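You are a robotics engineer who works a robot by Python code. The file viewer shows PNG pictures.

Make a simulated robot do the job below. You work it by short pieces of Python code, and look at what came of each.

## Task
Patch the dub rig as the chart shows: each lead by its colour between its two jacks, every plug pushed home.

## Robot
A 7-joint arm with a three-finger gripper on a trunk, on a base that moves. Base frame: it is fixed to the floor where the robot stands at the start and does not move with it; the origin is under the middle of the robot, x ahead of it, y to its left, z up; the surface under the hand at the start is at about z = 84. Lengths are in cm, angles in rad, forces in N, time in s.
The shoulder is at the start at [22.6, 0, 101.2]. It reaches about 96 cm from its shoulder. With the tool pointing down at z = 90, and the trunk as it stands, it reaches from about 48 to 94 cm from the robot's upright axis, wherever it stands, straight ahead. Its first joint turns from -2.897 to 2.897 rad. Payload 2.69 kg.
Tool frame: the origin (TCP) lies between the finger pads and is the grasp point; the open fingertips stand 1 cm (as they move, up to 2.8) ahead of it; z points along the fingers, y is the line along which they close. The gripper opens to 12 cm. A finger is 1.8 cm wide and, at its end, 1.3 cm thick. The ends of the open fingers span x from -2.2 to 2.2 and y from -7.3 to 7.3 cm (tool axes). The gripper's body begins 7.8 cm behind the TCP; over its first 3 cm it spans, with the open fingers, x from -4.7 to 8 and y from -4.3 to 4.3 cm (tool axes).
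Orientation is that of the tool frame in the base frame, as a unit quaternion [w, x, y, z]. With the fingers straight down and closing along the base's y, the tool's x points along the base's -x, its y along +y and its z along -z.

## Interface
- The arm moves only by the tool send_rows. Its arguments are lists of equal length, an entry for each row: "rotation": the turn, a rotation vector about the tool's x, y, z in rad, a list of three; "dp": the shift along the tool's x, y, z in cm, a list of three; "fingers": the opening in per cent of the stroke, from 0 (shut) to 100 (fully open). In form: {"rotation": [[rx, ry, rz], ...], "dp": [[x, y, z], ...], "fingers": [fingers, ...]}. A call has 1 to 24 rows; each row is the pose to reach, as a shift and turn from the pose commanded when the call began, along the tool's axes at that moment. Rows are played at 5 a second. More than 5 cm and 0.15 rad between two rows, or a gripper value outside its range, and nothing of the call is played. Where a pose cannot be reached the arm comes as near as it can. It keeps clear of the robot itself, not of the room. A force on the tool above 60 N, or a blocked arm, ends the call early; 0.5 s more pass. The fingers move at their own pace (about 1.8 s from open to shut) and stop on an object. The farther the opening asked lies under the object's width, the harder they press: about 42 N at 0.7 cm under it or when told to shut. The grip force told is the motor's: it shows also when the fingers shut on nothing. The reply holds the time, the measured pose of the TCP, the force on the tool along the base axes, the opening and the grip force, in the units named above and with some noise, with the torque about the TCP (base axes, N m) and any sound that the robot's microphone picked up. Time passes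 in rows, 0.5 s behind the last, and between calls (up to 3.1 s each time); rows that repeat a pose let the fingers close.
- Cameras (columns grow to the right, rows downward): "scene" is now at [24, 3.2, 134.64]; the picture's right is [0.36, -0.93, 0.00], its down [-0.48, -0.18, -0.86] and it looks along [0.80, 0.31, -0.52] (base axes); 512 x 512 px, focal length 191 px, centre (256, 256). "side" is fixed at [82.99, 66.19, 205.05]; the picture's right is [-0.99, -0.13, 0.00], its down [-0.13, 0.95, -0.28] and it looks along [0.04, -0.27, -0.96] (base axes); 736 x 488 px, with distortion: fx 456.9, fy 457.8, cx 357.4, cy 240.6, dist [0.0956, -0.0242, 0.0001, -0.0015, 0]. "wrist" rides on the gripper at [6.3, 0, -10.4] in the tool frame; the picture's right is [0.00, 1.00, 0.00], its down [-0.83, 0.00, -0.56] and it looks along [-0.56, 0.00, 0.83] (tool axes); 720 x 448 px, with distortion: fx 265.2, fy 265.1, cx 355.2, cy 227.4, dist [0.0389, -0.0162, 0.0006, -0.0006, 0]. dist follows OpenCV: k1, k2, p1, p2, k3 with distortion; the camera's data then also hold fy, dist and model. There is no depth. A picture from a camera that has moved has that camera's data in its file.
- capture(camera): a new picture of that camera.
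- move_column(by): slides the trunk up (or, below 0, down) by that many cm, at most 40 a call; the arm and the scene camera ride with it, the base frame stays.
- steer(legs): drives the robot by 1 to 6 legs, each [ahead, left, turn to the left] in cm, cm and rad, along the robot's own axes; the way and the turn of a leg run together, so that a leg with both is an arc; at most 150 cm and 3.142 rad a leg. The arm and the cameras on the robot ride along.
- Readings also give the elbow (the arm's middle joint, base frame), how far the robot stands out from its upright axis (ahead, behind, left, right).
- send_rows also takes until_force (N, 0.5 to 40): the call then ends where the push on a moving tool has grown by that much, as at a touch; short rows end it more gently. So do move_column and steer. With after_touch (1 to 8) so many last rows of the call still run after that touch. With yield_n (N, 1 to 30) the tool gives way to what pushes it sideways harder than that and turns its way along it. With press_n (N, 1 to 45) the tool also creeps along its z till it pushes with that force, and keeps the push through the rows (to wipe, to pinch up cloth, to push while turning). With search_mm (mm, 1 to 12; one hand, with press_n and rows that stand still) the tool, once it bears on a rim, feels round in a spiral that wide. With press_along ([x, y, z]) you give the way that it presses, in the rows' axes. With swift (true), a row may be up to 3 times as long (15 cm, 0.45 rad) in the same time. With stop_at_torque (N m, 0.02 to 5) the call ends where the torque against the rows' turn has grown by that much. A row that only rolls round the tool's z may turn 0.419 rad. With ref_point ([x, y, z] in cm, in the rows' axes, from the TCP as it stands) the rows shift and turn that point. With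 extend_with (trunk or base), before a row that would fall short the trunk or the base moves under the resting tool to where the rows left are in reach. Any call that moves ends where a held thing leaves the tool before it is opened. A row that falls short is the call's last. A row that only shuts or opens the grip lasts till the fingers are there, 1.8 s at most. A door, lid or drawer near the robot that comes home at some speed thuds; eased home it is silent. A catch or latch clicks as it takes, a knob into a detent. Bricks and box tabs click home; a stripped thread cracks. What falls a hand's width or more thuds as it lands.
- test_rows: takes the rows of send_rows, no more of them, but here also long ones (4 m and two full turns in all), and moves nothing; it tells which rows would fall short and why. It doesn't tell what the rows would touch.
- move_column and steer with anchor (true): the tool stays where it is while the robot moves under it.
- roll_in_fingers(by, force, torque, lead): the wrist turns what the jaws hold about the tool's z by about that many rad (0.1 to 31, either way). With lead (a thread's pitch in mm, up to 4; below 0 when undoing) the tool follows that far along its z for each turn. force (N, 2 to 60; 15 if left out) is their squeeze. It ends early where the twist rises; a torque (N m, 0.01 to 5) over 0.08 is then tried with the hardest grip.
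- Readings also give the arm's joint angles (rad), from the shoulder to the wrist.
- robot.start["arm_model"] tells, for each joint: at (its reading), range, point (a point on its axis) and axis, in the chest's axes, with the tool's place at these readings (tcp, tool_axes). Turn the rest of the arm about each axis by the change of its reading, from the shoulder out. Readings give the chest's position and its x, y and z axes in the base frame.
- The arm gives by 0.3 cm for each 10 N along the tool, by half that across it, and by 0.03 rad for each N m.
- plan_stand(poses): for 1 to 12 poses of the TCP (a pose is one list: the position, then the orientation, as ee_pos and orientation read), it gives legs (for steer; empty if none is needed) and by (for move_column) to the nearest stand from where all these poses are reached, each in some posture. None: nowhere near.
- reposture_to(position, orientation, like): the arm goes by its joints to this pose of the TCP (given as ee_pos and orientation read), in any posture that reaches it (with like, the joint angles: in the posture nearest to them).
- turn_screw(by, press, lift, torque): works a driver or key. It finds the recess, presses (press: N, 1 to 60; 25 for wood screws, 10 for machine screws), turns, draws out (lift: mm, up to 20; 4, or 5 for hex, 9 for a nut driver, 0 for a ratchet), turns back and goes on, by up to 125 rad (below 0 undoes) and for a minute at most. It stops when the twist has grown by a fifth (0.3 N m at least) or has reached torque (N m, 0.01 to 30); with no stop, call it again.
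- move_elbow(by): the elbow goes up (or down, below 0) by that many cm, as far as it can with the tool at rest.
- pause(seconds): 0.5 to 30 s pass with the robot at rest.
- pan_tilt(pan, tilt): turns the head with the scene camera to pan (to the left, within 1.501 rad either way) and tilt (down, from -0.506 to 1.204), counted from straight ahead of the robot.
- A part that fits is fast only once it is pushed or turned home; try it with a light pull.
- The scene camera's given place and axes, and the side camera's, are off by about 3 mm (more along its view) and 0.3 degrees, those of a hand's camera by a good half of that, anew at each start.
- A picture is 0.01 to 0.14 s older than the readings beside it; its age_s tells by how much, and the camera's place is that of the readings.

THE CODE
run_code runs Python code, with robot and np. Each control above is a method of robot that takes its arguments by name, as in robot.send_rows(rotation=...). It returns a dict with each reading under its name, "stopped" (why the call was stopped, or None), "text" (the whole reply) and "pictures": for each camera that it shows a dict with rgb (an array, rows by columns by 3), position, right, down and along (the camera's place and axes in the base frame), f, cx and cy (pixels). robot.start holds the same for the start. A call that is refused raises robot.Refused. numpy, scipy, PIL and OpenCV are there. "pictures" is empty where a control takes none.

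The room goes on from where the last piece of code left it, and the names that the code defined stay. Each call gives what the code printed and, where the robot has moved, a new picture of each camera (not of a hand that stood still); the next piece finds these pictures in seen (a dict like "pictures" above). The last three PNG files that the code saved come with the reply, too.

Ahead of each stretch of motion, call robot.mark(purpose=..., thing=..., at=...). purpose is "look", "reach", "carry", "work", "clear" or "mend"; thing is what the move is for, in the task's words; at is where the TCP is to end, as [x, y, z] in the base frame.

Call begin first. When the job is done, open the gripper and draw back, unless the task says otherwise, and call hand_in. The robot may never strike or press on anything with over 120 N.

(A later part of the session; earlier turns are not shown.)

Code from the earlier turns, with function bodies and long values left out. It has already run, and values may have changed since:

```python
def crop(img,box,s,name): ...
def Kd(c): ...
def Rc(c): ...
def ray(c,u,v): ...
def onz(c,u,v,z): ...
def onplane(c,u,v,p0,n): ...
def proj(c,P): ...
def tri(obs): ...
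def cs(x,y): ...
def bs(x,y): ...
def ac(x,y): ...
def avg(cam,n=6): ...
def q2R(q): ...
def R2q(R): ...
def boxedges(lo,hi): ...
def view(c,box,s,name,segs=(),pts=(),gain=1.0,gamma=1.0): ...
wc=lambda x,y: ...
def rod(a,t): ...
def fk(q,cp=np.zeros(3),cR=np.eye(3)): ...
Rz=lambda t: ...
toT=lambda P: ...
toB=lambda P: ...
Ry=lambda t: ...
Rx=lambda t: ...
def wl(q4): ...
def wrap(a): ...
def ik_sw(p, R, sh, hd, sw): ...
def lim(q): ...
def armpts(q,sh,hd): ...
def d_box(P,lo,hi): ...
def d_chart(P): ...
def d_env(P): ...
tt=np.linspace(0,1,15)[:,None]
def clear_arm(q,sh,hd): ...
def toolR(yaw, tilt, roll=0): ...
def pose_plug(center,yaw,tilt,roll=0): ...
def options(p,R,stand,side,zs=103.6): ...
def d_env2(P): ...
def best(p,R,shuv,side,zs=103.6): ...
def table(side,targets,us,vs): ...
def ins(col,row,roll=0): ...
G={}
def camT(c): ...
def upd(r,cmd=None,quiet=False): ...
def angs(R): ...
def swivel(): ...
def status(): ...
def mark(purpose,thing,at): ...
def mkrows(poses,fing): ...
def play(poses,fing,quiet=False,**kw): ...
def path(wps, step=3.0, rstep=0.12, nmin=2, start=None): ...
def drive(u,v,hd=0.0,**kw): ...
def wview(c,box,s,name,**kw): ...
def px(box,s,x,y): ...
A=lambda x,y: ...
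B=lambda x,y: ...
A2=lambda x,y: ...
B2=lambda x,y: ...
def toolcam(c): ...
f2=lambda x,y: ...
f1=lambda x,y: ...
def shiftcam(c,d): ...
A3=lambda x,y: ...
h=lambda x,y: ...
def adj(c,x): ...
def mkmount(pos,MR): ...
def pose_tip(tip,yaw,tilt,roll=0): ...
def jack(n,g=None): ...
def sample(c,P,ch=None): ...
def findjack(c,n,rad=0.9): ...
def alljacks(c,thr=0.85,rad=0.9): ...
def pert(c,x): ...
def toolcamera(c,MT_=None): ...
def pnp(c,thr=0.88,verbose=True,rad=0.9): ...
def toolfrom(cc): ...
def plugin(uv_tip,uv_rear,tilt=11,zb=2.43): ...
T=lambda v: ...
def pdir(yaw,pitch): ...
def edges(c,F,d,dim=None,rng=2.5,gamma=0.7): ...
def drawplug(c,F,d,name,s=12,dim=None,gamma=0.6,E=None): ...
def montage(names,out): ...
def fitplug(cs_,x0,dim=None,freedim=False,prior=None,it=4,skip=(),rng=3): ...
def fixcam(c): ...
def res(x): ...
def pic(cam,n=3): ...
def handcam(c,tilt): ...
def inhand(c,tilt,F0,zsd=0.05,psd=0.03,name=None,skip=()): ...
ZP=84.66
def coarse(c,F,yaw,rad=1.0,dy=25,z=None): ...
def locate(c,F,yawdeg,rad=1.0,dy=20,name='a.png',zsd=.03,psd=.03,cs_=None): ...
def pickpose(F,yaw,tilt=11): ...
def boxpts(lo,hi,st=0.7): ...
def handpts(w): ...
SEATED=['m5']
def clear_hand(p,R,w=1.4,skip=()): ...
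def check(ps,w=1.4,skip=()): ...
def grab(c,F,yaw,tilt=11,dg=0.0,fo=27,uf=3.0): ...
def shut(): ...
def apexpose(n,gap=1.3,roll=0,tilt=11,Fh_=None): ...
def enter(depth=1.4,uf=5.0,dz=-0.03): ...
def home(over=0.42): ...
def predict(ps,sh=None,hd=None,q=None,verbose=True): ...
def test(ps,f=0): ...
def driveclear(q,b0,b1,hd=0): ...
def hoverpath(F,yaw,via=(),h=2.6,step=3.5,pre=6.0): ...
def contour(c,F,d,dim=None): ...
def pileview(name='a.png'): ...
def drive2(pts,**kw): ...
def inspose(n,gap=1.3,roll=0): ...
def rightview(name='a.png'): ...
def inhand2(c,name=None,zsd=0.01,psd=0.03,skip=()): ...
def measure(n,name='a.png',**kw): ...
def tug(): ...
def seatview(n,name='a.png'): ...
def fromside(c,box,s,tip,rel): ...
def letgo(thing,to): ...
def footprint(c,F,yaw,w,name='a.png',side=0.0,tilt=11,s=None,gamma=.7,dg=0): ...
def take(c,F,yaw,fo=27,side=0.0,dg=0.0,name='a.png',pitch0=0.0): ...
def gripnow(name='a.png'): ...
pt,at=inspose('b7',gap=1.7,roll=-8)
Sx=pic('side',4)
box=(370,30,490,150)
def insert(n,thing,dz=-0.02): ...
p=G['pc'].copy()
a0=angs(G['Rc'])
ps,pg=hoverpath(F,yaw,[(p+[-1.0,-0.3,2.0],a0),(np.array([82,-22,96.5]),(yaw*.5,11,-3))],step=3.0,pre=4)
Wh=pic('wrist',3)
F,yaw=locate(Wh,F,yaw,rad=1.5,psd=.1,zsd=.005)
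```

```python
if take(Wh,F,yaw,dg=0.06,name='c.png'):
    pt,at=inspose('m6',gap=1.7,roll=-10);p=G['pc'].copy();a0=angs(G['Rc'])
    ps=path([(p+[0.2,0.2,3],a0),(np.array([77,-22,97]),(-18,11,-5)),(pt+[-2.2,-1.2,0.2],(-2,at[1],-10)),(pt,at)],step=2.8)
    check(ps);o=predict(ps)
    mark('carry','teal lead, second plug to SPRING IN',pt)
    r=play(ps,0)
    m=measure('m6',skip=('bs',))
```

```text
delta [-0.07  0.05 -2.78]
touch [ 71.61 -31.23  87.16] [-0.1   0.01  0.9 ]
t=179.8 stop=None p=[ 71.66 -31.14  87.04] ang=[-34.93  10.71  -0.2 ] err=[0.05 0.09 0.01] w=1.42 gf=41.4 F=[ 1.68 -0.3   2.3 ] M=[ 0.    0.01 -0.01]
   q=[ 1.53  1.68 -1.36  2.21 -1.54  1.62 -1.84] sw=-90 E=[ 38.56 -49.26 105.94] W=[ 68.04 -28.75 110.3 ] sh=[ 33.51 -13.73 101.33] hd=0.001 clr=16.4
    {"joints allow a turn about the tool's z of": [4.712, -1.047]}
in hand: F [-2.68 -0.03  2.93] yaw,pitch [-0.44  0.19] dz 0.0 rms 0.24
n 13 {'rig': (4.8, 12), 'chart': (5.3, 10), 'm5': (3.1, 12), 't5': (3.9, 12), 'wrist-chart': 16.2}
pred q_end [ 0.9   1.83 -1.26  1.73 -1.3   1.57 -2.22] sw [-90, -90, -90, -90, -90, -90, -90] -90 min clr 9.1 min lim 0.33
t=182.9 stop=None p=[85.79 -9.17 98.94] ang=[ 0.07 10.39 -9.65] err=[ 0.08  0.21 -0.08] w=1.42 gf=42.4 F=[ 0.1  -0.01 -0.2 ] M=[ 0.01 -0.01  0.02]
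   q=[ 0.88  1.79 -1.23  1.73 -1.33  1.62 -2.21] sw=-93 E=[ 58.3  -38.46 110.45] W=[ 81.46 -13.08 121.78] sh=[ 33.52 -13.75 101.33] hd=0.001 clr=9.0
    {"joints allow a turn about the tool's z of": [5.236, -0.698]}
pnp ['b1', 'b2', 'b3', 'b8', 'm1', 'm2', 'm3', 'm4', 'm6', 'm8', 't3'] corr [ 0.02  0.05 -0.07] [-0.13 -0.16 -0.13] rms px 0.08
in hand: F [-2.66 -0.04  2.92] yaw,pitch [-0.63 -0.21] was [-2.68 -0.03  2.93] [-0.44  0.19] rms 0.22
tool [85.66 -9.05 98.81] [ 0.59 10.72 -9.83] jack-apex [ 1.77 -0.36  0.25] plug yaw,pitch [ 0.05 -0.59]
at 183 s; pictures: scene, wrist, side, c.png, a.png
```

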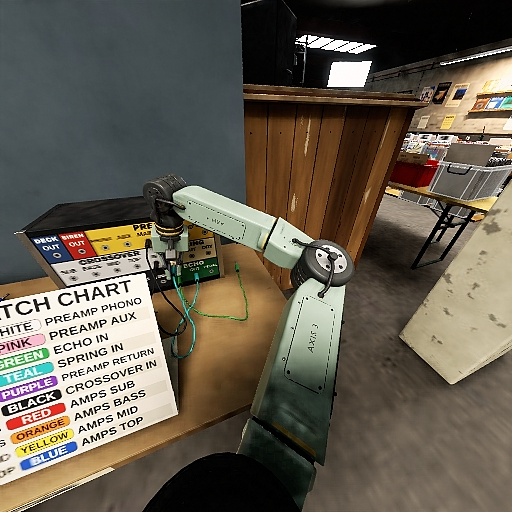

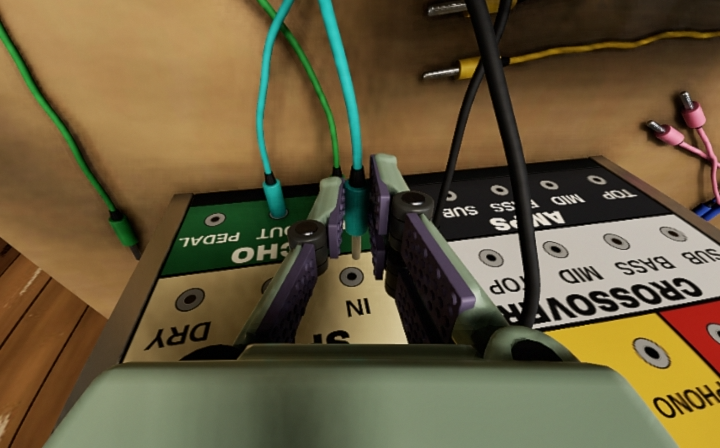

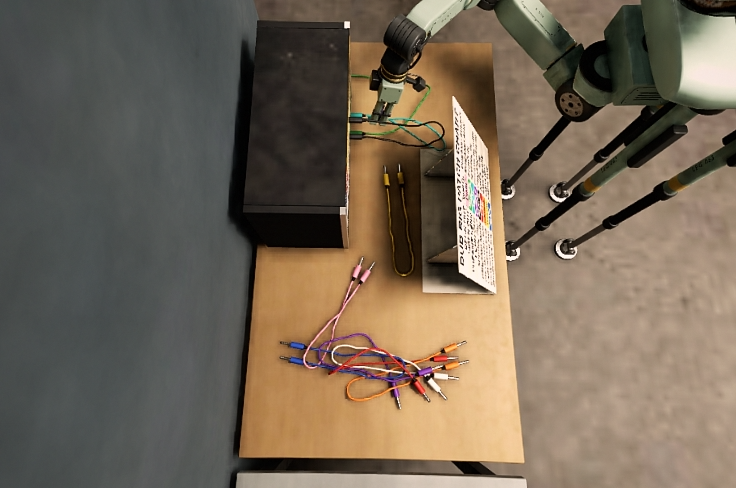

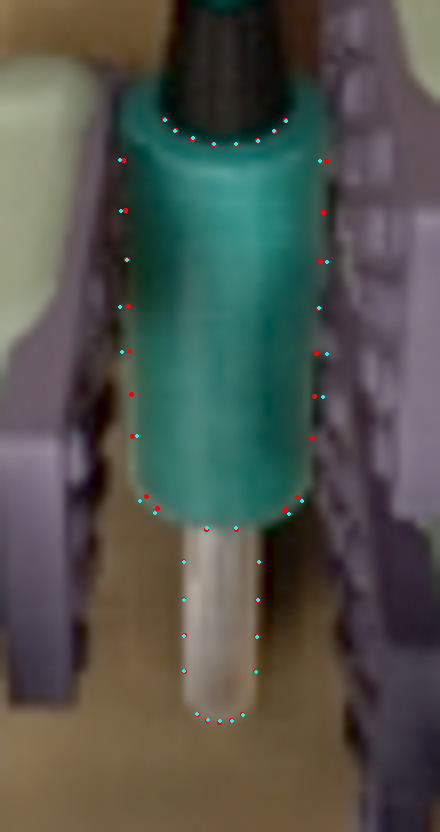

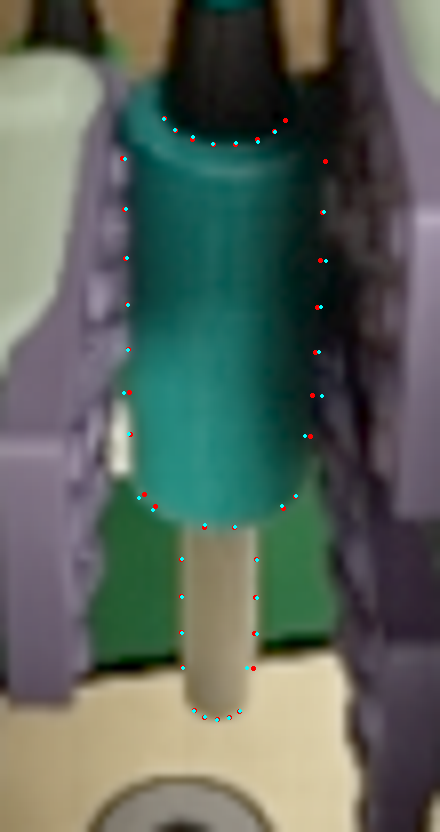

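```python
insert('m6','teal lead, second plug into SPRING IN')
status()
```

```text
enter: stopped None depth 0.94 F [-0.69  0.99 -1.5 ] M [0.01 0.09 0.04] None
home: stopped None short -0.03 F [-11.86   0.21  -3.2 ] M [-0.02  0.36  0.05] heard snap
tug: F [ 2.5   2.42 -2.8 ] moved -0.03 None
barrel front - jack [ 0.11  0.01 -0.01]
t=188.0 stop=None p=[90.56 -9.51 99.05] ang=[ 0.34 10.76 -9.71] err=[ 0.13  0.23 -0.2 ] w=1.42 gf=41.6 F=[ 2.5   2.42 -2.8 ] M=[0.04 0.01 0.07]
   q=[ 0.79  1.8  -1.27  1.55 -1.36  1.62 -2.31] sw=-93 E=[ 60.46 -36.12 110.45] W=[ 86.15 -13.38 121.91] sh=[ 33.57 -13.72 101.32] hd=0.001 clr=5.6
    {"joints allow a turn about the tool's z of": [5.411, -0.698]}
at 188 s; pictures: scene, wrist, side, a.png
```

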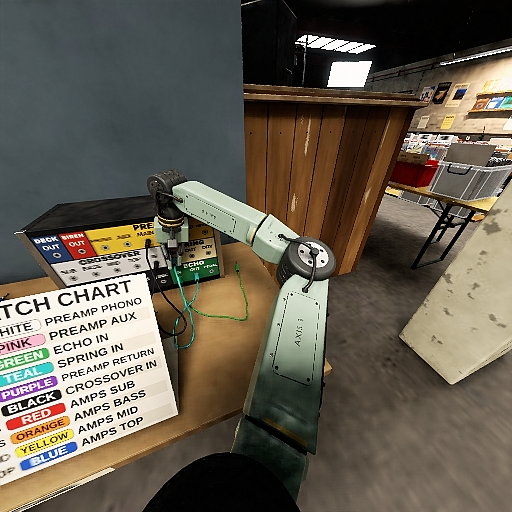

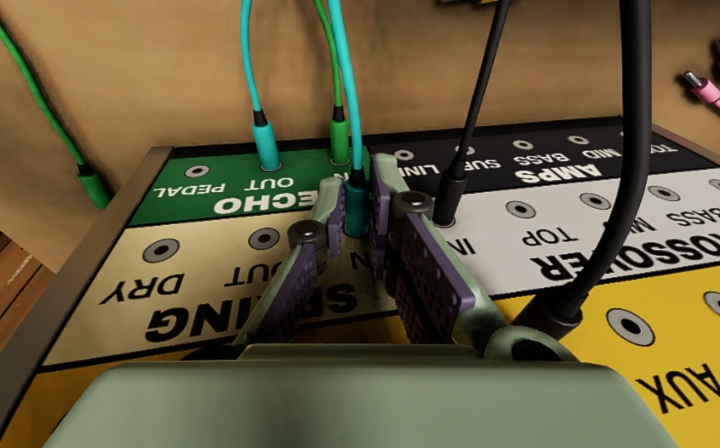

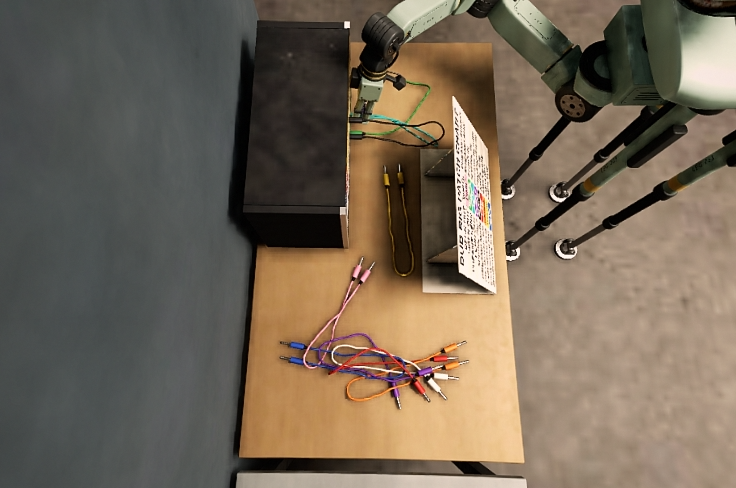

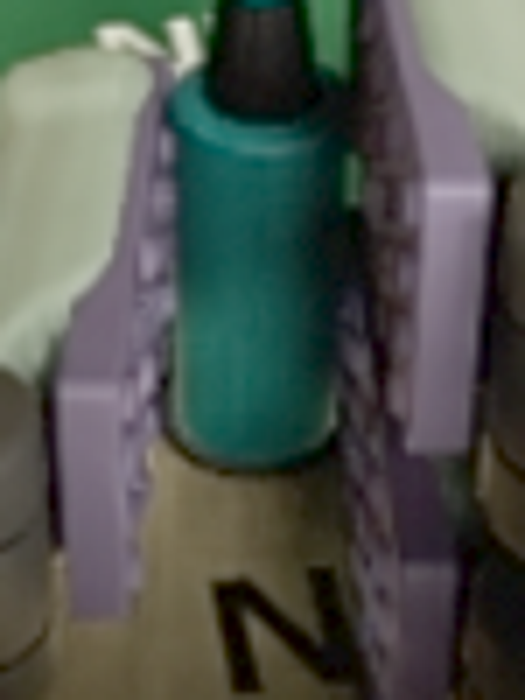

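```python
import inspect
Sx=pic('side',5)
box=(265,315,485,425)
view(Sx,box,6,'a.png',gamma=0.85)
```

```text
at 188 s; pictures: a.png
```

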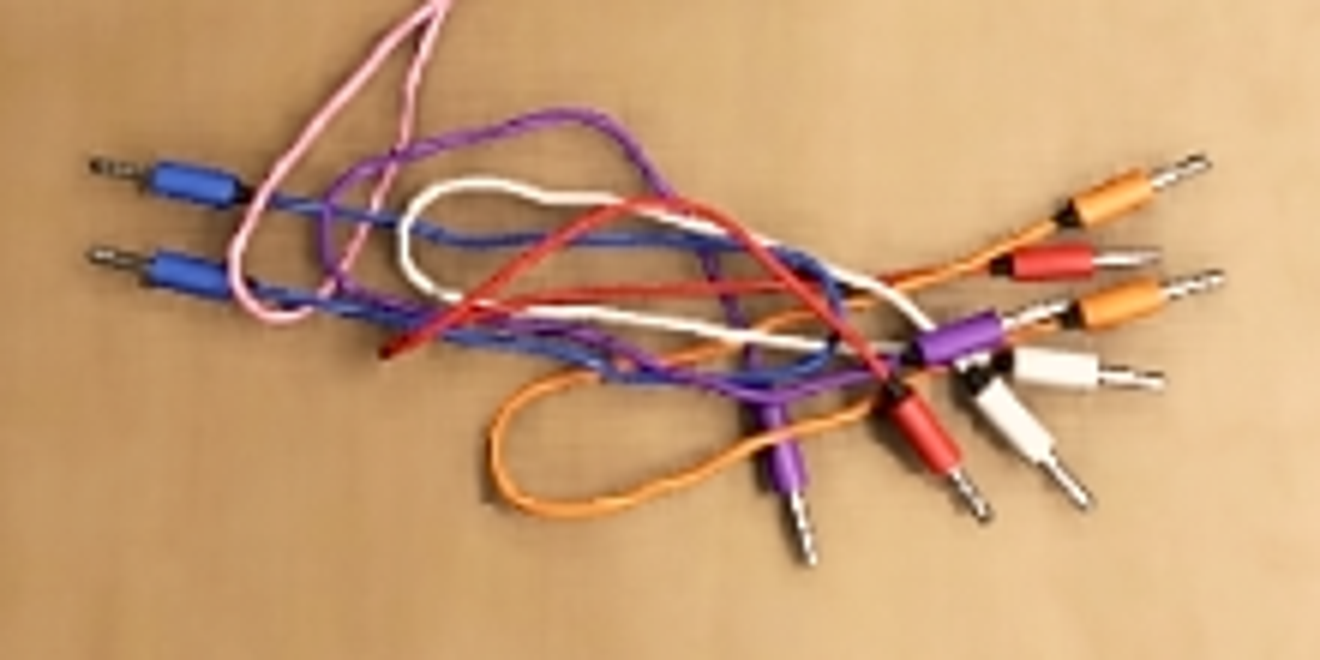

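```python
def best(p,R,stand,side,zs=103.6):
    o=options(np.array(p,float),R,stand,side,zs)
    good=[x for x in o if x[1]>1.5]
    return (min(x[0]*side for x in good)*side,max(x[0]*side for x in good)*side,round(max(x[1] for x in good),1)) if good else ('none',round(max([x[1] for x in o]+[-99]),1))
R11=toolR(0,np.radians(11))
tg={}
for n in ['b1','b2','b3','b4','m1','m4','t1','t4']:
    p,a=inspose(n,0); tg[n]=(p+[3,0,0],toolR(*np.radians(a)))
for nm,(F,y) in {'R1':((72,64,ZP),125),'blue':((108,53,ZP),0),'or':((62,51,ZP),-160),'yel':((83.7,1.8,ZP),-83),'pink':((86,29,ZP),-115),'park':((80,38,ZP),0)}.items():
    tg[nm]=pickpose(F,y)
tg['hi']=(np.array([82,56,163.]),toolR(0,np.radians(113)))
for stand in [(20,50,0),(20,44,0),(22,38,0),(22,56,0),(22,60,-0.3),(24,52,-0.2)]:
    print(stand)
    print('  ',{k:best(p,R,stand,1) for k,(p,R) in tg.items()})
print(G['r']['stands out'],G['r']['trunk travel left (down, up)'])
```

```text
(20, 50, 0)
   {'b1': (55, 110, np.float64(1.7)), 'b2': (55, 115, np.float64(1.7)), 'b3': (50, 120, np.float64(1.7)), 'b4': (40, 40, np.float64(1.7)), 'm1': (65, 105, np.float64(5.9)), 'm4': (50, 55, np.float64(2.4)), 't1': (70, 95, np.float64(12.0)), 't4': (60, 65, np.float64(2.7)), 'R1': (60, 95, np.float64(15.1)), 'blue': (50, 120, np.float64(12.1)), 'or': ('none', -99), 'yel': (50, 120, np.float64(4.9)), 'pink': (55, 120, np.float64(8.0)), 'park': ('none', np.float64(-1.4)), 'hi': (110, 120, np.float64(15.1))}
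(20, 44, 0)
   {'b1': (60, 110, np.float64(1.7)), 'b2': (60, 110, np.float64(1.7)), 'b3': (55, 95, np.float64(1.7)), 'b4': ('none', np.float64(1.1)), 'm1': (65, 105, np.float64(5.9)), 'm4': ('none', np.float64(1.5)), 't1': (75, 95, np.float64(9.9)), 't4': (70, 70, np.float64(1.6)), 'R1': (60, 95, np.float64(15.1)), 'blue': (50, 120, np.float64(12.1)), 'or': (60, 105, np.float64(12.6)), 'yel': (55, 115, np.float64(3.9)), 'pink': (55, 120, np.float64(8.0)), 'park': ('none', np.float64(-1.4)), 'hi': (110, 120, np.float64(15.1))}
(22, 38, 0)
   {'b1': (60, 110, np.float64(1.7)), 'b2': (60, 100, np.float64(1.7)), 'b3': (60, 60, np.float64(1.6)), 'b4': ('none', np.float64(0.2)), 'm1': (65, 105, np.float64(5.9)), 'm4': ('none', np.float64(0.2)), 't1': (75, 95, np.float64(7.9)), 't4': ('none', np.float64(1.2)), 'R1': (60, 100, np.float64(11.9)), 'blue': (50, 120, np.float64(11.1)), 'or': (60, 105, np.float64(11.9)), 'yel': (55, 65, np.float64(2.7)), 'pink': (60, 120, np.float64(8.0)), 'park': ('none', np.float64(-1.4)), 'hi': (110, 120, np.float64(11.9))}
(22, 56, 0)
   {'b1': (55, 115, np.float64(1.7)), 'b2': (50, 115, np.float64(1.7)), 'b3': (45, 120, np.float64(1.7)), 'b4': ('none', np.float64(0.8)), 'm1': (65, 105, np.float64(5.9)), 'm4': (30, 35, np.float64(2.4)), 't1': (70, 95, np.float64(13.0)), 't4': ('none', -99), 'R1': (60, 95, np.float64(14.5)), 'blue': (50, 120, np.float64(12.1)), 'or': ('none', -99), 'yel': (45, 120, np.float64(4.9)), 'pink': (55, 120, np.float64(8.0)), 'park': ('none', np.float64(-1.4)), 'hi': (115, 120, np.float64(14.5))}
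(22, 60, -0.3)
   {'b1': (55, 115, np.float64(1.7)), 'b2': (55, 115, np.float64(1.7)), 'b3': (45, 120, np.float64(1.7)), 'b4': (30, 30, np.float64(1.7)), 'm1': (65, 105, np.float64(5.9)), 'm4': (40, 45, np.float64(2.7)), 't1': (70, 95, np.float64(12.6)), 't4': (40, 65, np.float64(3.5)), 'R1': (60, 95, np.float64(14.8)), 'blue': (50, 120, np.float64(12.1)), 'or': ('none', -99), 'yel': (45, 120, np.float64(4.9)), 'pink': (55, 120, np.float64(8.0)), 'park': ('none', np.float64(-1.4)), 'hi': (115, 120, np.float64(14.8))}
(24, 52, -0.2)
   {'b1': (60, 110, np.float64(1.7)), 'b2': (60, 110, np.float64(1.7)), 'b3': (55, 115, np.float64(1.7)), 'b4': ('none', np.float64(0.7)), 'm1': (65, 100, np.float64(5.9)), 'm4': ('none', np.float64(1.2)), 't1': (75, 95, np.float64(10.5)), 't4': ('none', np.float64(0.9)), 'R1': (60, 95, np.float64(14.1)), 'blue': (55, 120, np.float64(12.1)), 'or': ('none', -99), 'yel': (55, 120, np.float64(4.8)), 'pink': (60, 120, np.float64(8.0)), 'park': ('none', np.float64(-1.4)), 'hi': (115, 120, np.float64(14.1))}
[82.6, 30.6, 30.6, 30.6] [-59.0, 2.4]
at 188 s; pictures: none, as the robot has not moved
```

```python
def clr_at(n,roll,stand,sw,zs=101.3):
    p,a=inspose(n,0,roll);p=p+[3,0,0];R=toolR(*np.radians(a))
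    u,v,hd=stand;sh=np.array([u+22.6*np.cos(hd),v+22.6*np.sin(hd),zs])
    for q in ik_sw(p,R,sh,hd,np.radians(sw)):
        if q[1]>0 and q[5]>0:
            E,W,_,_=armpts(q,sh,hd)
            return (round(float((d_env(sh+tt*(E-sh))-6).min()),1),round(float((d_env(E+tt*(W-E))-(6-1.3*np.minimum(tt[:,0]*2,1))).min()),1),round(float(lim(q)),2))
    return None
for stand in [(20,50,0),(22,50,0),(22,54,0),(22,46,0),(18,48,0),(22,60,-0.3),(20,58,-0.3)]:
    print(stand)
    for n,roll in [('b4',0),('b4',10),('b4',20),('m4',0),('m4',10),('t4',0),('t4',10),('b3',0),('m3',0),('t3',0)]:
        print('   ',n,roll,[clr_at(n,roll,stand,sw) for sw in (50,65,80,95)])
print('right')
for stand in [(22,-20,0),(20,-18,0)]:
    print(stand)
    for n,roll in [('b1',0),('b2',0),('b3',0),('b4',0),('m1',0),('m2',0),('t1',0),('t2',0)]:
        print('   ',n,roll,[clr_at(n,roll,stand,-sw) for sw in (50,65,80,95)])
```

```text
(20, 50, 0)
    b4 0 [(-1.3, 0.6, 0.09), (-3.1, -0.8, 0.21), (-2.5, -0.2, 0.34), (-1.9, 1.8, 0.27)]
    b4 10 [(2.0, 2.5, 0.04), (1.2, 2.3, 0.18), (1.7, 2.5, 0.33), (2.2, 2.5, 0.43)]
    b4 20 [(5.2, 2.5, 0.01), (5.0, 2.5, 0.17), (5.5, 2.5, 0.34), (5.6, 2.5, 0.51)]
    m4 0 [(0.9, 2.4, 0.02), (-1.7, 0.3, 0.12), (-4.0, -1.3, 0.24), (-4.6, -1.5, 0.17)]
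    m4 10 [(3.7, 5.1, -0.04), (1.7, 3.2, 0.09), (0.4, 2.0, 0.23), (0.1, 1.8, 0.33)]
    t4 0 [(2.6, 3.5, -0.01), (0.9, 1.8, 0.06), (-0.8, 0.0, 0.14), (-2.5, -1.7, 0.09)]
    t4 10 [(4.7, 6.3, -0.1), (2.4, 4.0, 0.01), (0.0, 1.8, 0.13), (-2.2, -0.2, 0.23)]
    b3 0 [(3.0, 2.5, 0.02), (2.3, 2.5, 0.17), (2.7, 2.5, 0.32), (3.0, 2.5, 0.25)]
    m3 0 [(4.6, 5.8, -0.06), (2.8, 4.0, 0.08), (1.5, 2.8, 0.22), (1.1, 2.4, 0.15)]
    t3 0 [(5.5, 7.1, -0.12), (3.3, 4.9, -0.0), (1.0, 2.6, 0.12), (-1.2, 0.6, 0.06)]
(22, 50, 0)
    b4 0 [(-0.8, 2.1, 0.06), (-1.9, 1.4, 0.19), (-1.2, 2.0, 0.33), (-0.6, 2.5, 0.25)]
    b4 10 [(2.5, 2.5, 0.02), (2.0, 2.5, 0.17), (2.7, 2.5, 0.33), (3.0, 2.5, 0.41)]
    b4 20 [(5.5, 2.5, -0.01), (5.5, 2.5, 0.16), (6.1, 2.5, 0.33), (6.1, 2.5, 0.51)]
    m4 0 [(1.0, 3.7, -0.01), (-1.2, 1.8, 0.11), (-2.9, 0.8, 0.23), (-2.9, 0.9, 0.16)]
    m4 10 [(4.0, 6.3, -0.06), (2.4, 4.8, 0.08), (1.4, 3.9, 0.23), (1.2, 3.9, 0.32)]
    t4 0 [(2.3, 4.6, -0.05), (0.3, 2.8, 0.04), (-1.8, 1.0, 0.13), (-3.9, -0.5, 0.07)]
    t4 10 [(4.8, 7.4, -0.12), (2.7, 5.3, -0.0), (0.7, 3.4, 0.12), (-1.1, 1.9, 0.22)]
    b3 0 [(3.4, 2.5, 0.0), (3.0, 2.5, 0.16), (3.6, 2.5, 0.32), (3.8, 2.5, 0.24)]
    m3 0 [(4.9, 6.7, -0.08), (3.4, 5.6, 0.07), (2.4, 4.6, 0.22), (2.1, 4.5, 0.14)]
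    t3 0 [(5.6, 8.3, -0.14), (3.6, 6.2, -0.02), (1.6, 4.2, 0.12), (-0.1, 2.7, 0.05)]
(22, 54, 0)
    b4 0 [(-2.0, -0.4, 0.12), (-2.6, -0.9, 0.23), (-1.8, -0.0, 0.35), (-0.9, 1.7, 0.27)]
    b4 10 [(2.2, 2.5, 0.06), (2.1, 2.5, 0.2), (2.8, 2.5, 0.34), (3.5, 2.5, 0.42)]
    b4 20 [(5.9, 2.5, 0.03), (6.2, 2.5, 0.18), (6.9, 2.5, 0.34), (7.2, 2.5, 0.5)]
    m4 0 [(-0.4, 1.0, 0.06), (-2.3, -0.7, 0.15), (-3.8, -1.8, 0.25), (-4.4, -2.0, 0.18)]
    m4 10 [(3.4, 4.6, -0.01), (2.1, 3.3, 0.11), (1.2, 2.5, 0.24), (1.0, 2.3, 0.33)]
    t4 0 [None, None, None, None]
    t4 10 [(3.8, 5.2, -0.06), (2.0, 3.4, 0.03), (0.2, 1.6, 0.13), (-1.6, -0.1, 0.23)]
    b3 0 [(3.4, 2.5, 0.04), (3.3, 2.5, 0.18), (3.9, 2.5, 0.33), (4.4, 2.5, 0.25)]
    m3 0 [(4.5, 5.5, -0.03), (3.3, 4.3, 0.09), (2.4, 3.4, 0.23), (2.1, 3.1, 0.15)]
    t3 0 [(4.8, 6.2, -0.08), (3.1, 4.4, 0.02), (1.3, 2.6, 0.12), (-0.5, 0.9, 0.06)]
(22, 46, 0)
    b4 0 [(-0.5, 2.5, 0.02), (-2.1, 2.5, 0.17), (-1.5, 2.5, 0.32), (-1.2, 2.5, 0.24)]
    b4 10 [(2.3, 2.5, -0.02), (1.4, 2.5, 0.15), (1.8, 2.5, 0.32), (1.8, 2.5, 0.41)]
    b4 20 [(4.8, 2.5, -0.04), (4.5, 2.5, 0.14), (4.8, 2.5, 0.33), (4.5, 2.5, 0.51)]
    m4 0 [(1.7, 5.5, -0.06), (-1.0, 3.5, 0.08), (-2.9, 2.4, 0.22), (-2.9, 2.7, 0.14)]
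    m4 10 [(4.0, 6.4, -0.1), (2.1, 5.7, 0.06), (0.9, 4.8, 0.22), (0.6, 4.9, 0.31)]
    t4 0 [(3.2, 6.9, -0.12), (0.6, 4.6, -0.0), (-2.2, 2.7, 0.12), (-5.0, 1.4, 0.05)]
    t4 10 [(5.1, 8.9, -0.17), (2.8, 6.6, -0.03), (0.4, 4.5, 0.12), (-1.5, 3.2, 0.21)]
    b3 0 [(3.2, 2.5, -0.03), (2.4, 2.5, 0.14), (2.7, 2.5, 0.31), (2.5, 2.5, 0.23)]
    m3 0 [(4.8, 6.7, -0.12), (3.0, 6.3, 0.05), (1.8, 5.3, 0.21), (1.4, 5.3, 0.13)]
    t3 0 [(5.8, 9.6, -0.18), (3.6, 7.3, -0.04), (1.3, 5.2, 0.11), (-0.6, 3.7, 0.04)]
(18, 48, 0)
    b4 0 [(-0.8, 0.3, 0.09), (-3.6, -1.9, 0.21), (-3.7, -1.7, 0.34), (-3.1, 0.6, 0.27)]
    b4 10 [(1.7, 2.3, 0.04), (0.4, 0.9, 0.18), (0.6, 1.2, 0.33), (0.9, 2.5, 0.43)]
    b4 20 [(4.7, 2.5, 0.01), (4.1, 2.5, 0.17), (4.6, 2.5, 0.34), (4.4, 2.5, 0.51)]
    m4 0 [(1.6, 2.5, 0.02), (-1.1, -0.1, 0.12), (-4.1, -2.3, 0.24), (-5.5, -2.8, 0.18)]
    m4 10 [(3.7, 4.7, -0.04), (1.4, 2.4, 0.09), (-0.4, 0.7, 0.23), (-1.1, 0.3, 0.33)]
    t4 0 [(3.4, 3.9, -0.01), (1.6, 2.0, 0.06), (-0.2, 0.1, 0.14), (-2.0, -1.8, 0.09)]
    t4 10 [(5.0, 6.3, -0.1), (2.6, 3.7, 0.01), (-0.0, 1.1, 0.13), (-2.8, -1.3, 0.24)]
    b3 0 [(2.7, 2.5, 0.02), (1.5, 1.7, 0.17), (1.6, 1.9, 0.32), (1.8, 2.5, 0.26)]
    m3 0 [(4.6, 5.4, -0.06), (2.3, 3.1, 0.08), (0.6, 1.4, 0.22), (-0.1, 0.8, 0.16)]
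    t3 0 [(5.7, 7.0, -0.11), (3.3, 4.4, 0.0), (0.7, 1.8, 0.12), (-1.9, -0.6, 0.07)]
(22, 60, -0.3)
    b4 0 [(-2.1, -0.8, 0.13), (-3.3, -1.6, 0.23), (-2.4, -0.8, 0.35), (-1.6, 1.0, 0.27)]
    b4 10 [(1.9, 2.5, 0.07), (1.6, 2.2, 0.2), (2.3, 2.5, 0.34), (2.9, 2.5, 0.43)]
    b4 20 [(5.5, 2.5, 0.03), (5.7, 2.5, 0.18), (6.4, 2.5, 0.34), (6.7, 2.5, 0.5)]
    m4 0 [(-0.1, 0.8, 0.07), (-2.3, -1.0, 0.15), (-4.3, -2.4, 0.25), (-4.9, -2.8, 0.18)]
    m4 10 [(3.3, 4.2, -0.01), (1.8, 2.8, 0.11), (0.7, 1.8, 0.24), (0.4, 1.5, 0.33)]
    t4 0 [None, None, None, None]
    t4 10 [(3.8, 4.9, -0.06), (1.9, 3.0, 0.04), (0.0, 1.1, 0.13), (-2.0, -0.7, 0.23)]
    b3 0 [(3.1, 2.5, 0.05), (2.8, 2.5, 0.18), (3.3, 2.5, 0.33), (3.8, 2.5, 0.25)]
    m3 0 [(4.3, 5.1, -0.03), (2.9, 3.7, 0.1), (1.9, 2.7, 0.23), (1.5, 2.3, 0.16)]
    t3 0 [(4.8, 6.0, -0.08), (2.9, 4.0, 0.02), (1.0, 2.1, 0.13), (-0.9, 0.2, 0.06)]
(20, 58, -0.3)
    b4 0 [(-1.9, -1.0, 0.12), (-4.2, -2.6, 0.23), (-3.4, -2.0, 0.35), (-2.7, 0.0, 0.28)]
    b4 10 [(1.5, 1.7, 0.06), (0.7, 0.9, 0.2), (1.2, 1.4, 0.34), (1.7, 2.5, 0.44)]
    b4 20 [(4.9, 2.5, 0.03), (4.7, 2.5, 0.18), (5.3, 2.5, 0.34), (5.6, 2.5, 0.5)]
    m4 0 [(0.5, 1.1, 0.06), (-1.9, -1.1, 0.15), (-4.4, -3.1, 0.25), (-5.5, -3.8, 0.19)]
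    m4 10 [(3.2, 3.9, -0.01), (1.2, 2.0, 0.11), (-0.3, 0.5, 0.24), (-0.7, 0.2, 0.34)]
    t4 0 [(1.5, 1.5, 0.09), (1.2, 1.2, 0.13), (0.8, 0.8, 0.16), (0.5, 0.5, 0.12)]
    t4 10 [(4.1, 5.0, -0.06), (2.1, 2.8, 0.03), (-0.3, 0.6, 0.13), (-2.7, -1.6, 0.23)]
    b3 0 [(2.7, 2.5, 0.05), (1.9, 1.8, 0.18), (2.3, 2.2, 0.33), (2.7, 2.5, 0.26)]
    m3 0 [(4.2, 4.7, -0.03), (2.4, 2.8, 0.1), (0.9, 1.4, 0.23), (0.4, 0.9, 0.16)]
    t3 0 [(5.0, 5.9, -0.08), (2.9, 3.7, 0.02), (0.6, 1.4, 0.13), (-1.8, -0.8, 0.07)]
right
(22, -20, 0)
    b1 0 [(4.6, 2.5, -0.03), (4.2, 2.5, 0.14), (4.6, 2.5, 0.31), (4.5, 2.5, 0.23)]
    b2 0 [(8.4, 2.5, -0.07), (8.3, 2.5, 0.12), (8.0, 2.5, 0.31), (6.7, 2.5, 0.23)]
    b3 0 [(11.9, 2.5, -0.1), (11.9, 2.5, 0.1), (9.1, 2.5, 0.3), (7.5, 2.5, 0.23)]
    b4 0 [(12.3, 2.5, -0.12), (12.3, 2.5, 0.09), (12.3, 2.5, 0.3), (10.5, 2.5, 0.24)]
    m1 0 [(6.1, 6.7, -0.11), (4.6, 6.7, 0.05), (3.7, 5.8, 0.21), (3.3, 5.6, 0.13)]
    m2 0 [(9.7, 6.7, -0.15), (8.7, 6.7, 0.03), (8.0, 6.7, 0.21), (7.1, 5.8, 0.13)]
    t1 0 [(6.9, 9.8, -0.18), (4.9, 7.9, -0.03), (2.9, 5.9, 0.11), (1.2, 4.4, 0.04)]
    t2 0 [(10.4, 12.5, -0.22), (8.8, 10.9, -0.06), (7.2, 9.2, 0.1), (5.7, 7.7, 0.03)]
(20, -18, 0)
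    b1 0 [(4.2, 2.5, -0.02), (3.4, 2.5, 0.14), (3.6, 2.5, 0.32), (3.4, 2.5, 0.24)]
    b2 0 [(8.1, 2.5, -0.06), (7.7, 2.5, 0.12), (7.6, 2.5, 0.31), (6.9, 2.5, 0.24)]
    b3 0 [(11.6, 2.5, -0.09), (11.4, 2.5, 0.1), (10.8, 2.5, 0.3), (9.7, 2.5, 0.24)]
    b4 0 [(13.0, 2.5, -0.11), (13.0, 2.5, 0.09), (12.9, 2.5, 0.3), (12.1, 2.5, 0.25)]
    m1 0 [(5.9, 6.7, -0.11), (4.1, 5.6, 0.05), (2.8, 4.4, 0.21), (2.2, 4.1, 0.14)]
    m2 0 [(9.5, 6.7, -0.15), (8.2, 6.7, 0.03), (7.2, 6.7, 0.21), (6.2, 6.2, 0.14)]
    t1 0 [(7.0, 9.4, -0.17), (4.6, 7.1, -0.03), (2.3, 4.7, 0.11), (0.3, 2.8, 0.05)]
    t2 0 [(10.3, 11.9, -0.22), (8.5, 10.0, -0.06), (6.5, 8.0, 0.11), (4.7, 6.2, 0.04)]
at 188 s; pictures: none, as the robot has not moved
```

```python
def clr_pose(p,R,stand,sw,zs=101.3):
    u,v,hd=stand;sh=np.array([u+22.6*np.cos(hd),v+22.6*np.sin(hd),zs])
    for q in ik_sw(np.array(p,float),R,sh,hd,np.radians(sw)):
        if q[1]>0 and q[5]>0:
            E,W,_,_=armpts(q,sh,hd)
            return (round(float((d_env(sh+tt*(E-sh))-6).min()),1),round(float((d_env(E+tt*(W-E))-(6-1.3*np.minimum(tt[:,0]*2,1))).min()),1),round(float(lim(q)),2),round(float(q[0]),2))
for stand in [(11,-14,0),(16,-18,0),(20,-20,0),(22,-22,0)]:
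    print(stand)
    print('  Y',[clr_pose(*pickpose((79.5,1.3,ZP),-83),stand,-sw) for sw in (65,80,95,110)])
    for n,roll in [('b2',0),('b2',-8),('b3',-8),('m2',0),('m3',0),('b1',0),('t1',-8)]:
        print('  ',n,roll,[clr_at(n,roll,stand,-sw) for sw in (65,80,95,110)])
box=(335,60,475,290)
view(Sx,box,4.5,'a.png',gamma=0.8)
box=(370,155,420,200)
view(Sx,box,16,'b.png',gamma=0.7)
```

```text
(11, -14, 0)
  Y [(12.3, -1.3, 0.15, 0.42), (11.5, -1.0, 0.28, 0.43), (10.1, 0.9, 0.08, 0.41), (7.2, 2.5, -0.12, 0.35)]
   b2 0 [(5.6, 0.1, 0.16), (5.1, -0.7, 0.32), (4.3, 0.6, 0.29), (2.9, 2.1, 0.13)]
   b2 -8 [(8.6, 1.2, 0.15), (8.2, 0.9, 0.32), (7.1, 1.8, 0.42), (5.4, 2.5, 0.25)]
   b3 -8 [(12.9, 2.5, 0.13), (12.2, 2.5, 0.31), (10.9, 2.5, 0.43), (9.0, 2.5, 0.25)]
   m2 0 [(6.7, 3.6, 0.07), (4.5, 1.0, 0.22), (3.1, -1.0, 0.2), (1.4, -1.1, 0.05)]
   m3 0 [(11.0, 5.5, 0.05), (9.4, 3.7, 0.21), (7.9, 2.2, 0.2), (5.8, 1.4, 0.03)]
   b1 0 [(0.6, -1.8, 0.18), (-0.4, -3.6, 0.33), (-0.6, -1.5, 0.3), (-1.6, -0.1, 0.15)]
   t1 -8 [(6.4, 5.9, -0.0), (3.2, 2.8, 0.12), (0.0, -0.5, 0.22), (-2.9, -3.8, 0.1)]
(16, -18, 0)
  Y [(12.3, 1.3, 0.14, 0.35), (11.7, 1.9, 0.27, 0.36), (10.7, 3.4, 0.07, 0.33), (6.8, 4.3, -0.14, 0.27)]
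   b2 0 [(7.1, 2.5, 0.14), (7.1, 2.5, 0.31), (6.5, 2.5, 0.26), (5.3, 2.5, 0.09)]
   b2 -8 [(10.0, 2.5, 0.13), (9.8, 2.5, 0.31), (8.9, 2.5, 0.4), (7.4, 2.5, 0.22)]
   b3 -8 [(13.9, 2.5, 0.12), (13.2, 2.5, 0.31), (12.1, 2.5, 0.4), (9.5, 2.5, 0.21)]
   m2 0 [(7.8, 5.7, 0.05), (6.4, 4.1, 0.21), (5.4, 3.1, 0.17), (4.0, 3.1, 0.0)]
   m3 0 [(12.0, 6.7, 0.03), (11.0, 6.5, 0.21), (9.6, 5.6, 0.17), (7.8, 5.1, -0.01)]
   b1 0 [(2.3, 1.0, 0.17), (2.2, 0.9, 0.32), (2.2, 2.5, 0.27), (1.4, 2.5, 0.11)]
   t1 -8 [(6.7, 7.0, -0.02), (4.3, 4.4, 0.12), (1.8, 1.9, 0.2), (-0.1, 0.0, 0.06)]
(20, -20, 0)
  Y [(12.1, 3.1, 0.13, 0.31), (10.6, 3.9, 0.28, 0.31), (9.2, 4.6, 0.06, 0.28), (6.5, 4.6, -0.15, 0.22)]
   b2 0 [(8.1, 2.5, 0.13), (8.2, 2.5, 0.31), (7.7, 2.5, 0.24), (6.6, 2.5, 0.06)]
   b2 -8 [(10.7, 2.5, 0.12), (10.3, 2.5, 0.31), (8.9, 2.5, 0.38), (8.6, 2.5, 0.19)]
   b3 -8 [(13.0, 2.5, 0.1), (12.4, 2.5, 0.31), (10.8, 2.5, 0.38), (9.0, 2.5, 0.18)]
   m2 0 [(8.6, 6.7, 0.04), (7.6, 6.7, 0.21), (6.8, 6.3, 0.14), (5.5, 5.5, -0.03)]
   m3 0 [(12.5, 6.7, 0.02), (11.6, 6.7, 0.21), (9.8, 6.3, 0.14), (8.7, 5.4, -0.04)]
   b1 0 [(3.8, 2.5, 0.15), (4.0, 2.5, 0.32), (4.0, 2.5, 0.24), (3.2, 2.5, 0.08)]
   t1 -8 [(7.2, 8.7, -0.04), (5.3, 6.8, 0.11), (3.6, 5.0, 0.18), (2.1, 3.7, 0.03)]
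(22, -22, 0)
  Y [(11.0, 4.1, 0.13, 0.25), (8.2, 4.6, 0.28, 0.25), (6.9, 4.6, 0.06, 0.22), (6.5, 4.6, -0.15, 0.16)]
   b2 0 [(8.9, 2.5, 0.13), (7.9, 2.5, 0.31), (6.7, 2.5, 0.23), (6.5, 2.5, 0.05)]
   b2 -8 [(10.9, 2.5, 0.12), (8.1, 2.5, 0.31), (6.8, 2.5, 0.37), (6.5, 2.5, 0.18)]
   b3 -8 [(12.3, 2.5, 0.1), (10.4, 2.5, 0.3), (8.7, 2.5, 0.37), (7.5, 2.5, 0.17)]
   m2 0 [(9.2, 6.7, 0.04), (8.5, 6.7, 0.21), (7.5, 5.8, 0.13), (6.6, 4.9, -0.04)]
   m3 0 [(12.3, 6.7, 0.02), (9.9, 6.7, 0.21), (7.7, 5.8, 0.13), (6.6, 4.8, -0.06)]
   b1 0 [(4.6, 2.5, 0.15), (5.1, 2.5, 0.32), (5.2, 2.5, 0.23), (4.5, 2.5, 0.07)]
   t1 -8 [(7.7, 9.5, -0.04), (6.0, 7.9, 0.11), (4.5, 6.4, 0.17), (3.2, 5.2, 0.02)]
at 188 s; pictures: a.png, b.png
```

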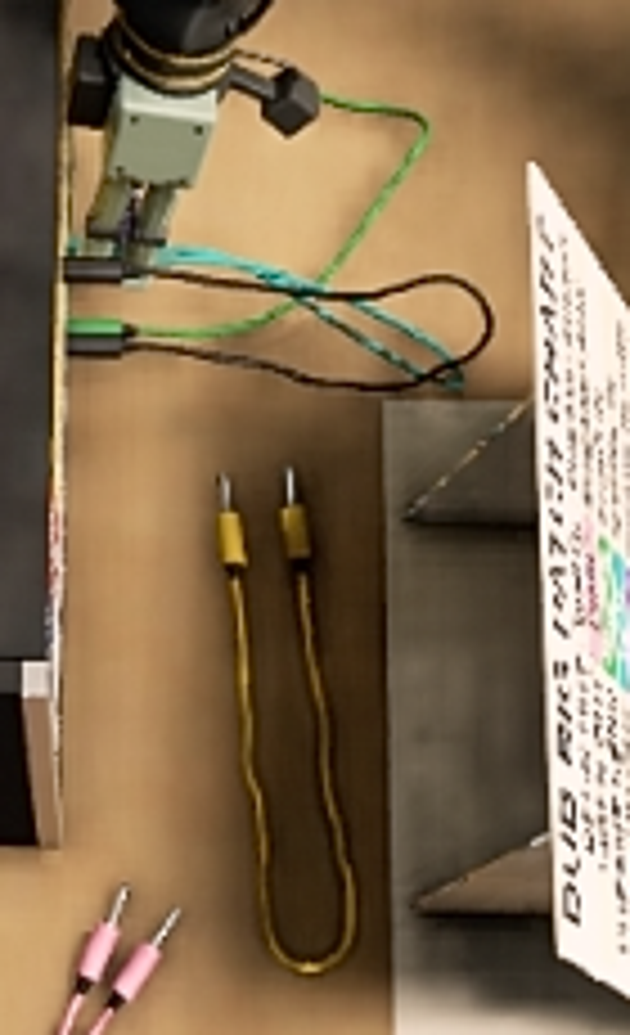

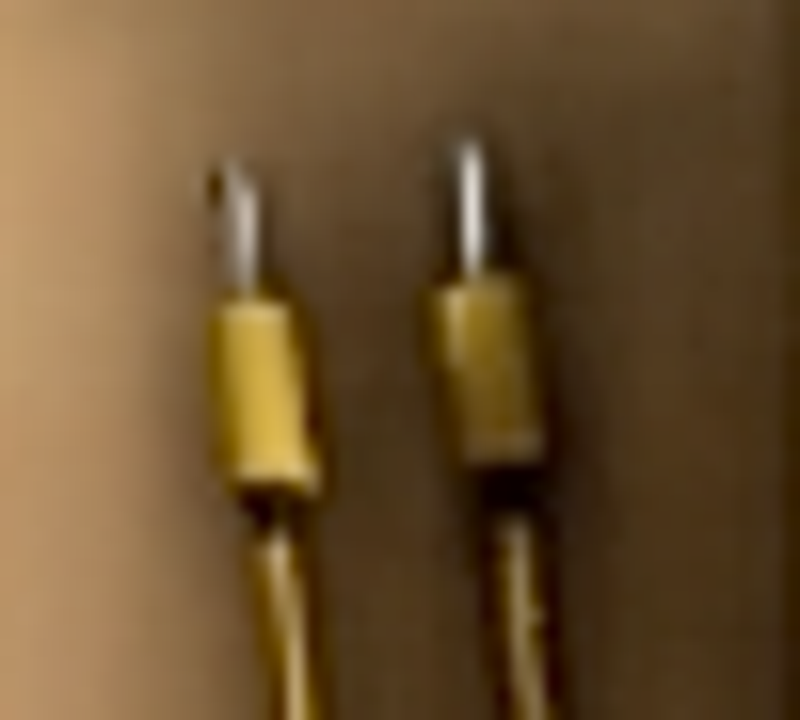

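```python
box=(370,155,420,200)
FY,yY=fromside(Sx,box,16,(468,135),(512,515));print(FY,yY)
FY2,yY2=fromside(Sx,box,16,(226,160),(268,530));print(FY2,yY2)
letgo('teal lead, second plug',(81,-9,110))
p=G['pc'].copy()
ps=path([(p+[-1,-.3,2],(0,11,-10)),((85,-11,106),(-5,12,-7)),((81,-8,111),(-25,11,0))],step=3.0)
check(ps[2:],3.2)
play(ps,27)
pg,_=pickpose(FY,yY)
mark('reach','yellow lead, first plug',pg)
drive(21,-20,0,anchor=True)
ps,pg=hoverpath(FY,yY,via=[((80,1,109),(-55,11,0)),((79.3,4.2,101),(-80,11,0))],pre=6)
check(ps,2.6);predict(ps)
```

```text
[79.26  1.16 84.66] -84.31351197977763
[83.6   1.61 84.66] -83.95057024272496
n 6 {'rig': (3.9, 0), 't5': (3.8, 0), 'm6': (4.8, 0), 'wrist-chart': 21.6}
t=190.9 stop=None p=[ 80.79  -7.82 110.88] ang=[-24.9   11.11   0.44] err=[-0.21  0.18 -0.12] w=3.18 gf=0.0 F=[0.58 0.64 0.6 ] M=[0.03 0.01 0.02]
   q=[ 0.81  2.13 -1.18  1.61 -1.17  1.85 -1.75] sw=-79 E=[ 56.61 -33.   121.43] W=[ 76.84  -5.82 134.11] sh=[ 33.53 -13.75 101.32] hd=0.001 clr=15.8
    {"joints allow a turn about the tool's z of": [4.712, -1.222]}
t=194.0 stop=None p=[ 80.99  -7.71 110.94] ang=[-24.77  11.09   0.34] err=[0. 0. 0.] w=3.18 gf=0.1 F=[ 0.36 -0.35  0.7 ] M=[ 0.03 -0.01  0.01]
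   q=[ 0.79  2.16 -1.03  1.86 -1.02  1.86 -1.42] sw=-75 E=[ 66.69 -38.51 122.75] W=[ 77.03  -5.71 133.96] sh=[ 44.17 -20.25 101.13] hd=-0.001 clr=12.3
n 13 {'chart': (4.9, 9), 't5': (5.6, 1), 'wrist-chart': 9.4}
pred q_end [ 0.32  2.   -1.54  1.94 -1.18  1.63 -0.07] sw [-78, -78, -76, -73, -70, -70, -70] -70 min clr 3.9 min lim 0.02
at 194 s; pictures: scene, wrist, side
```

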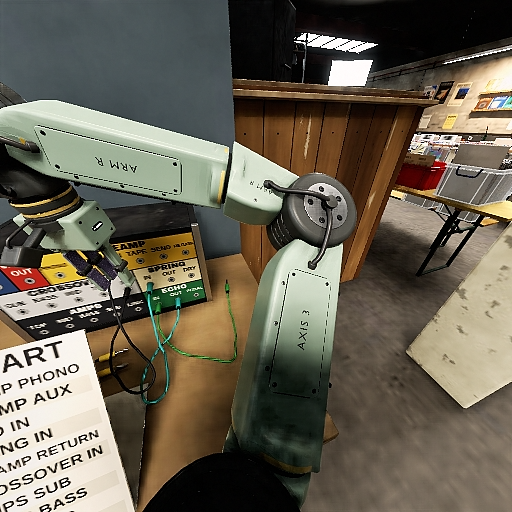

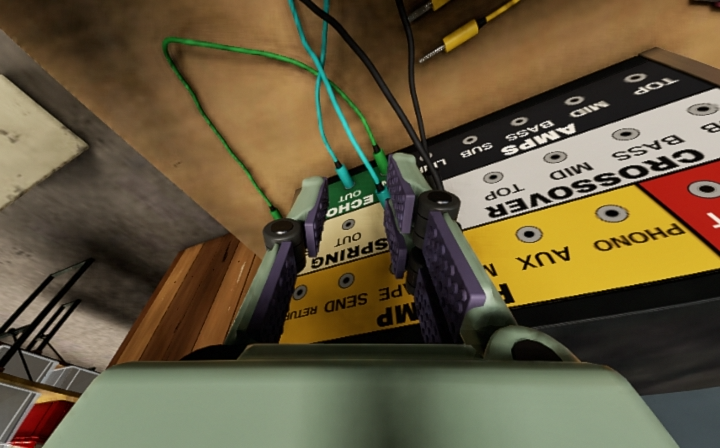

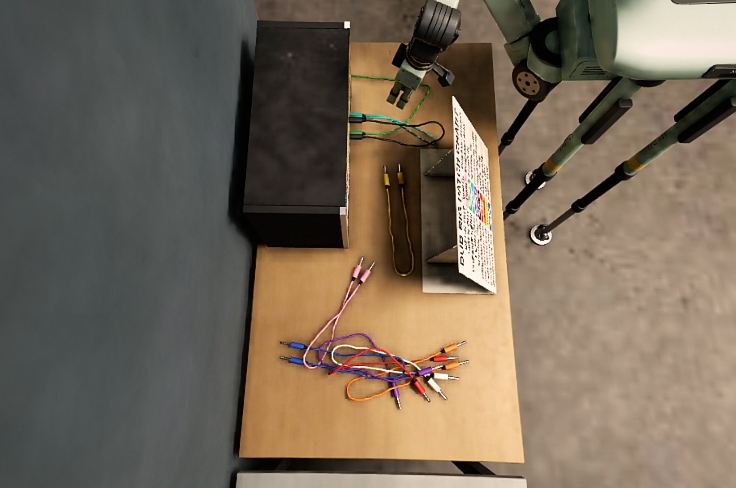

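```python
play(ps,22)
Wh=pic('wrist',4)
F,y=locate(Wh,FY,yY,rad=.6,psd=.1,zsd=.005)
footprint(Wh,F,y,2.6,'b.png')
```

```text
t=197.0 stop=None p=[79.02  4.11 89.81] ang=[-84.34  11.19  -0.  ] err=[ 0.06 -0.14  0.08] w=2.57 gf=0.0 F=[0.05 0.4  0.3 ] M=[ 0.01  0.03 -0.01]
   q=[ 0.32  1.91 -1.49  1.94 -1.24  1.71 -0.04] sw=-76 E=[ 77.43 -27.52 113.41] W=[ 78.66   8.62 112.67] sh=[ 44.15 -20.24 101.24] hd=-0.001 clr=4.0
    {"joints allow a turn about the tool's z of": [3.142, -2.967]}
plug F [79.27  1.35 84.66] yaw,pitch [-83.7   -1.08] rms 0.43
at 197 s; pictures: scene, wrist, side, a.png, b.png
```

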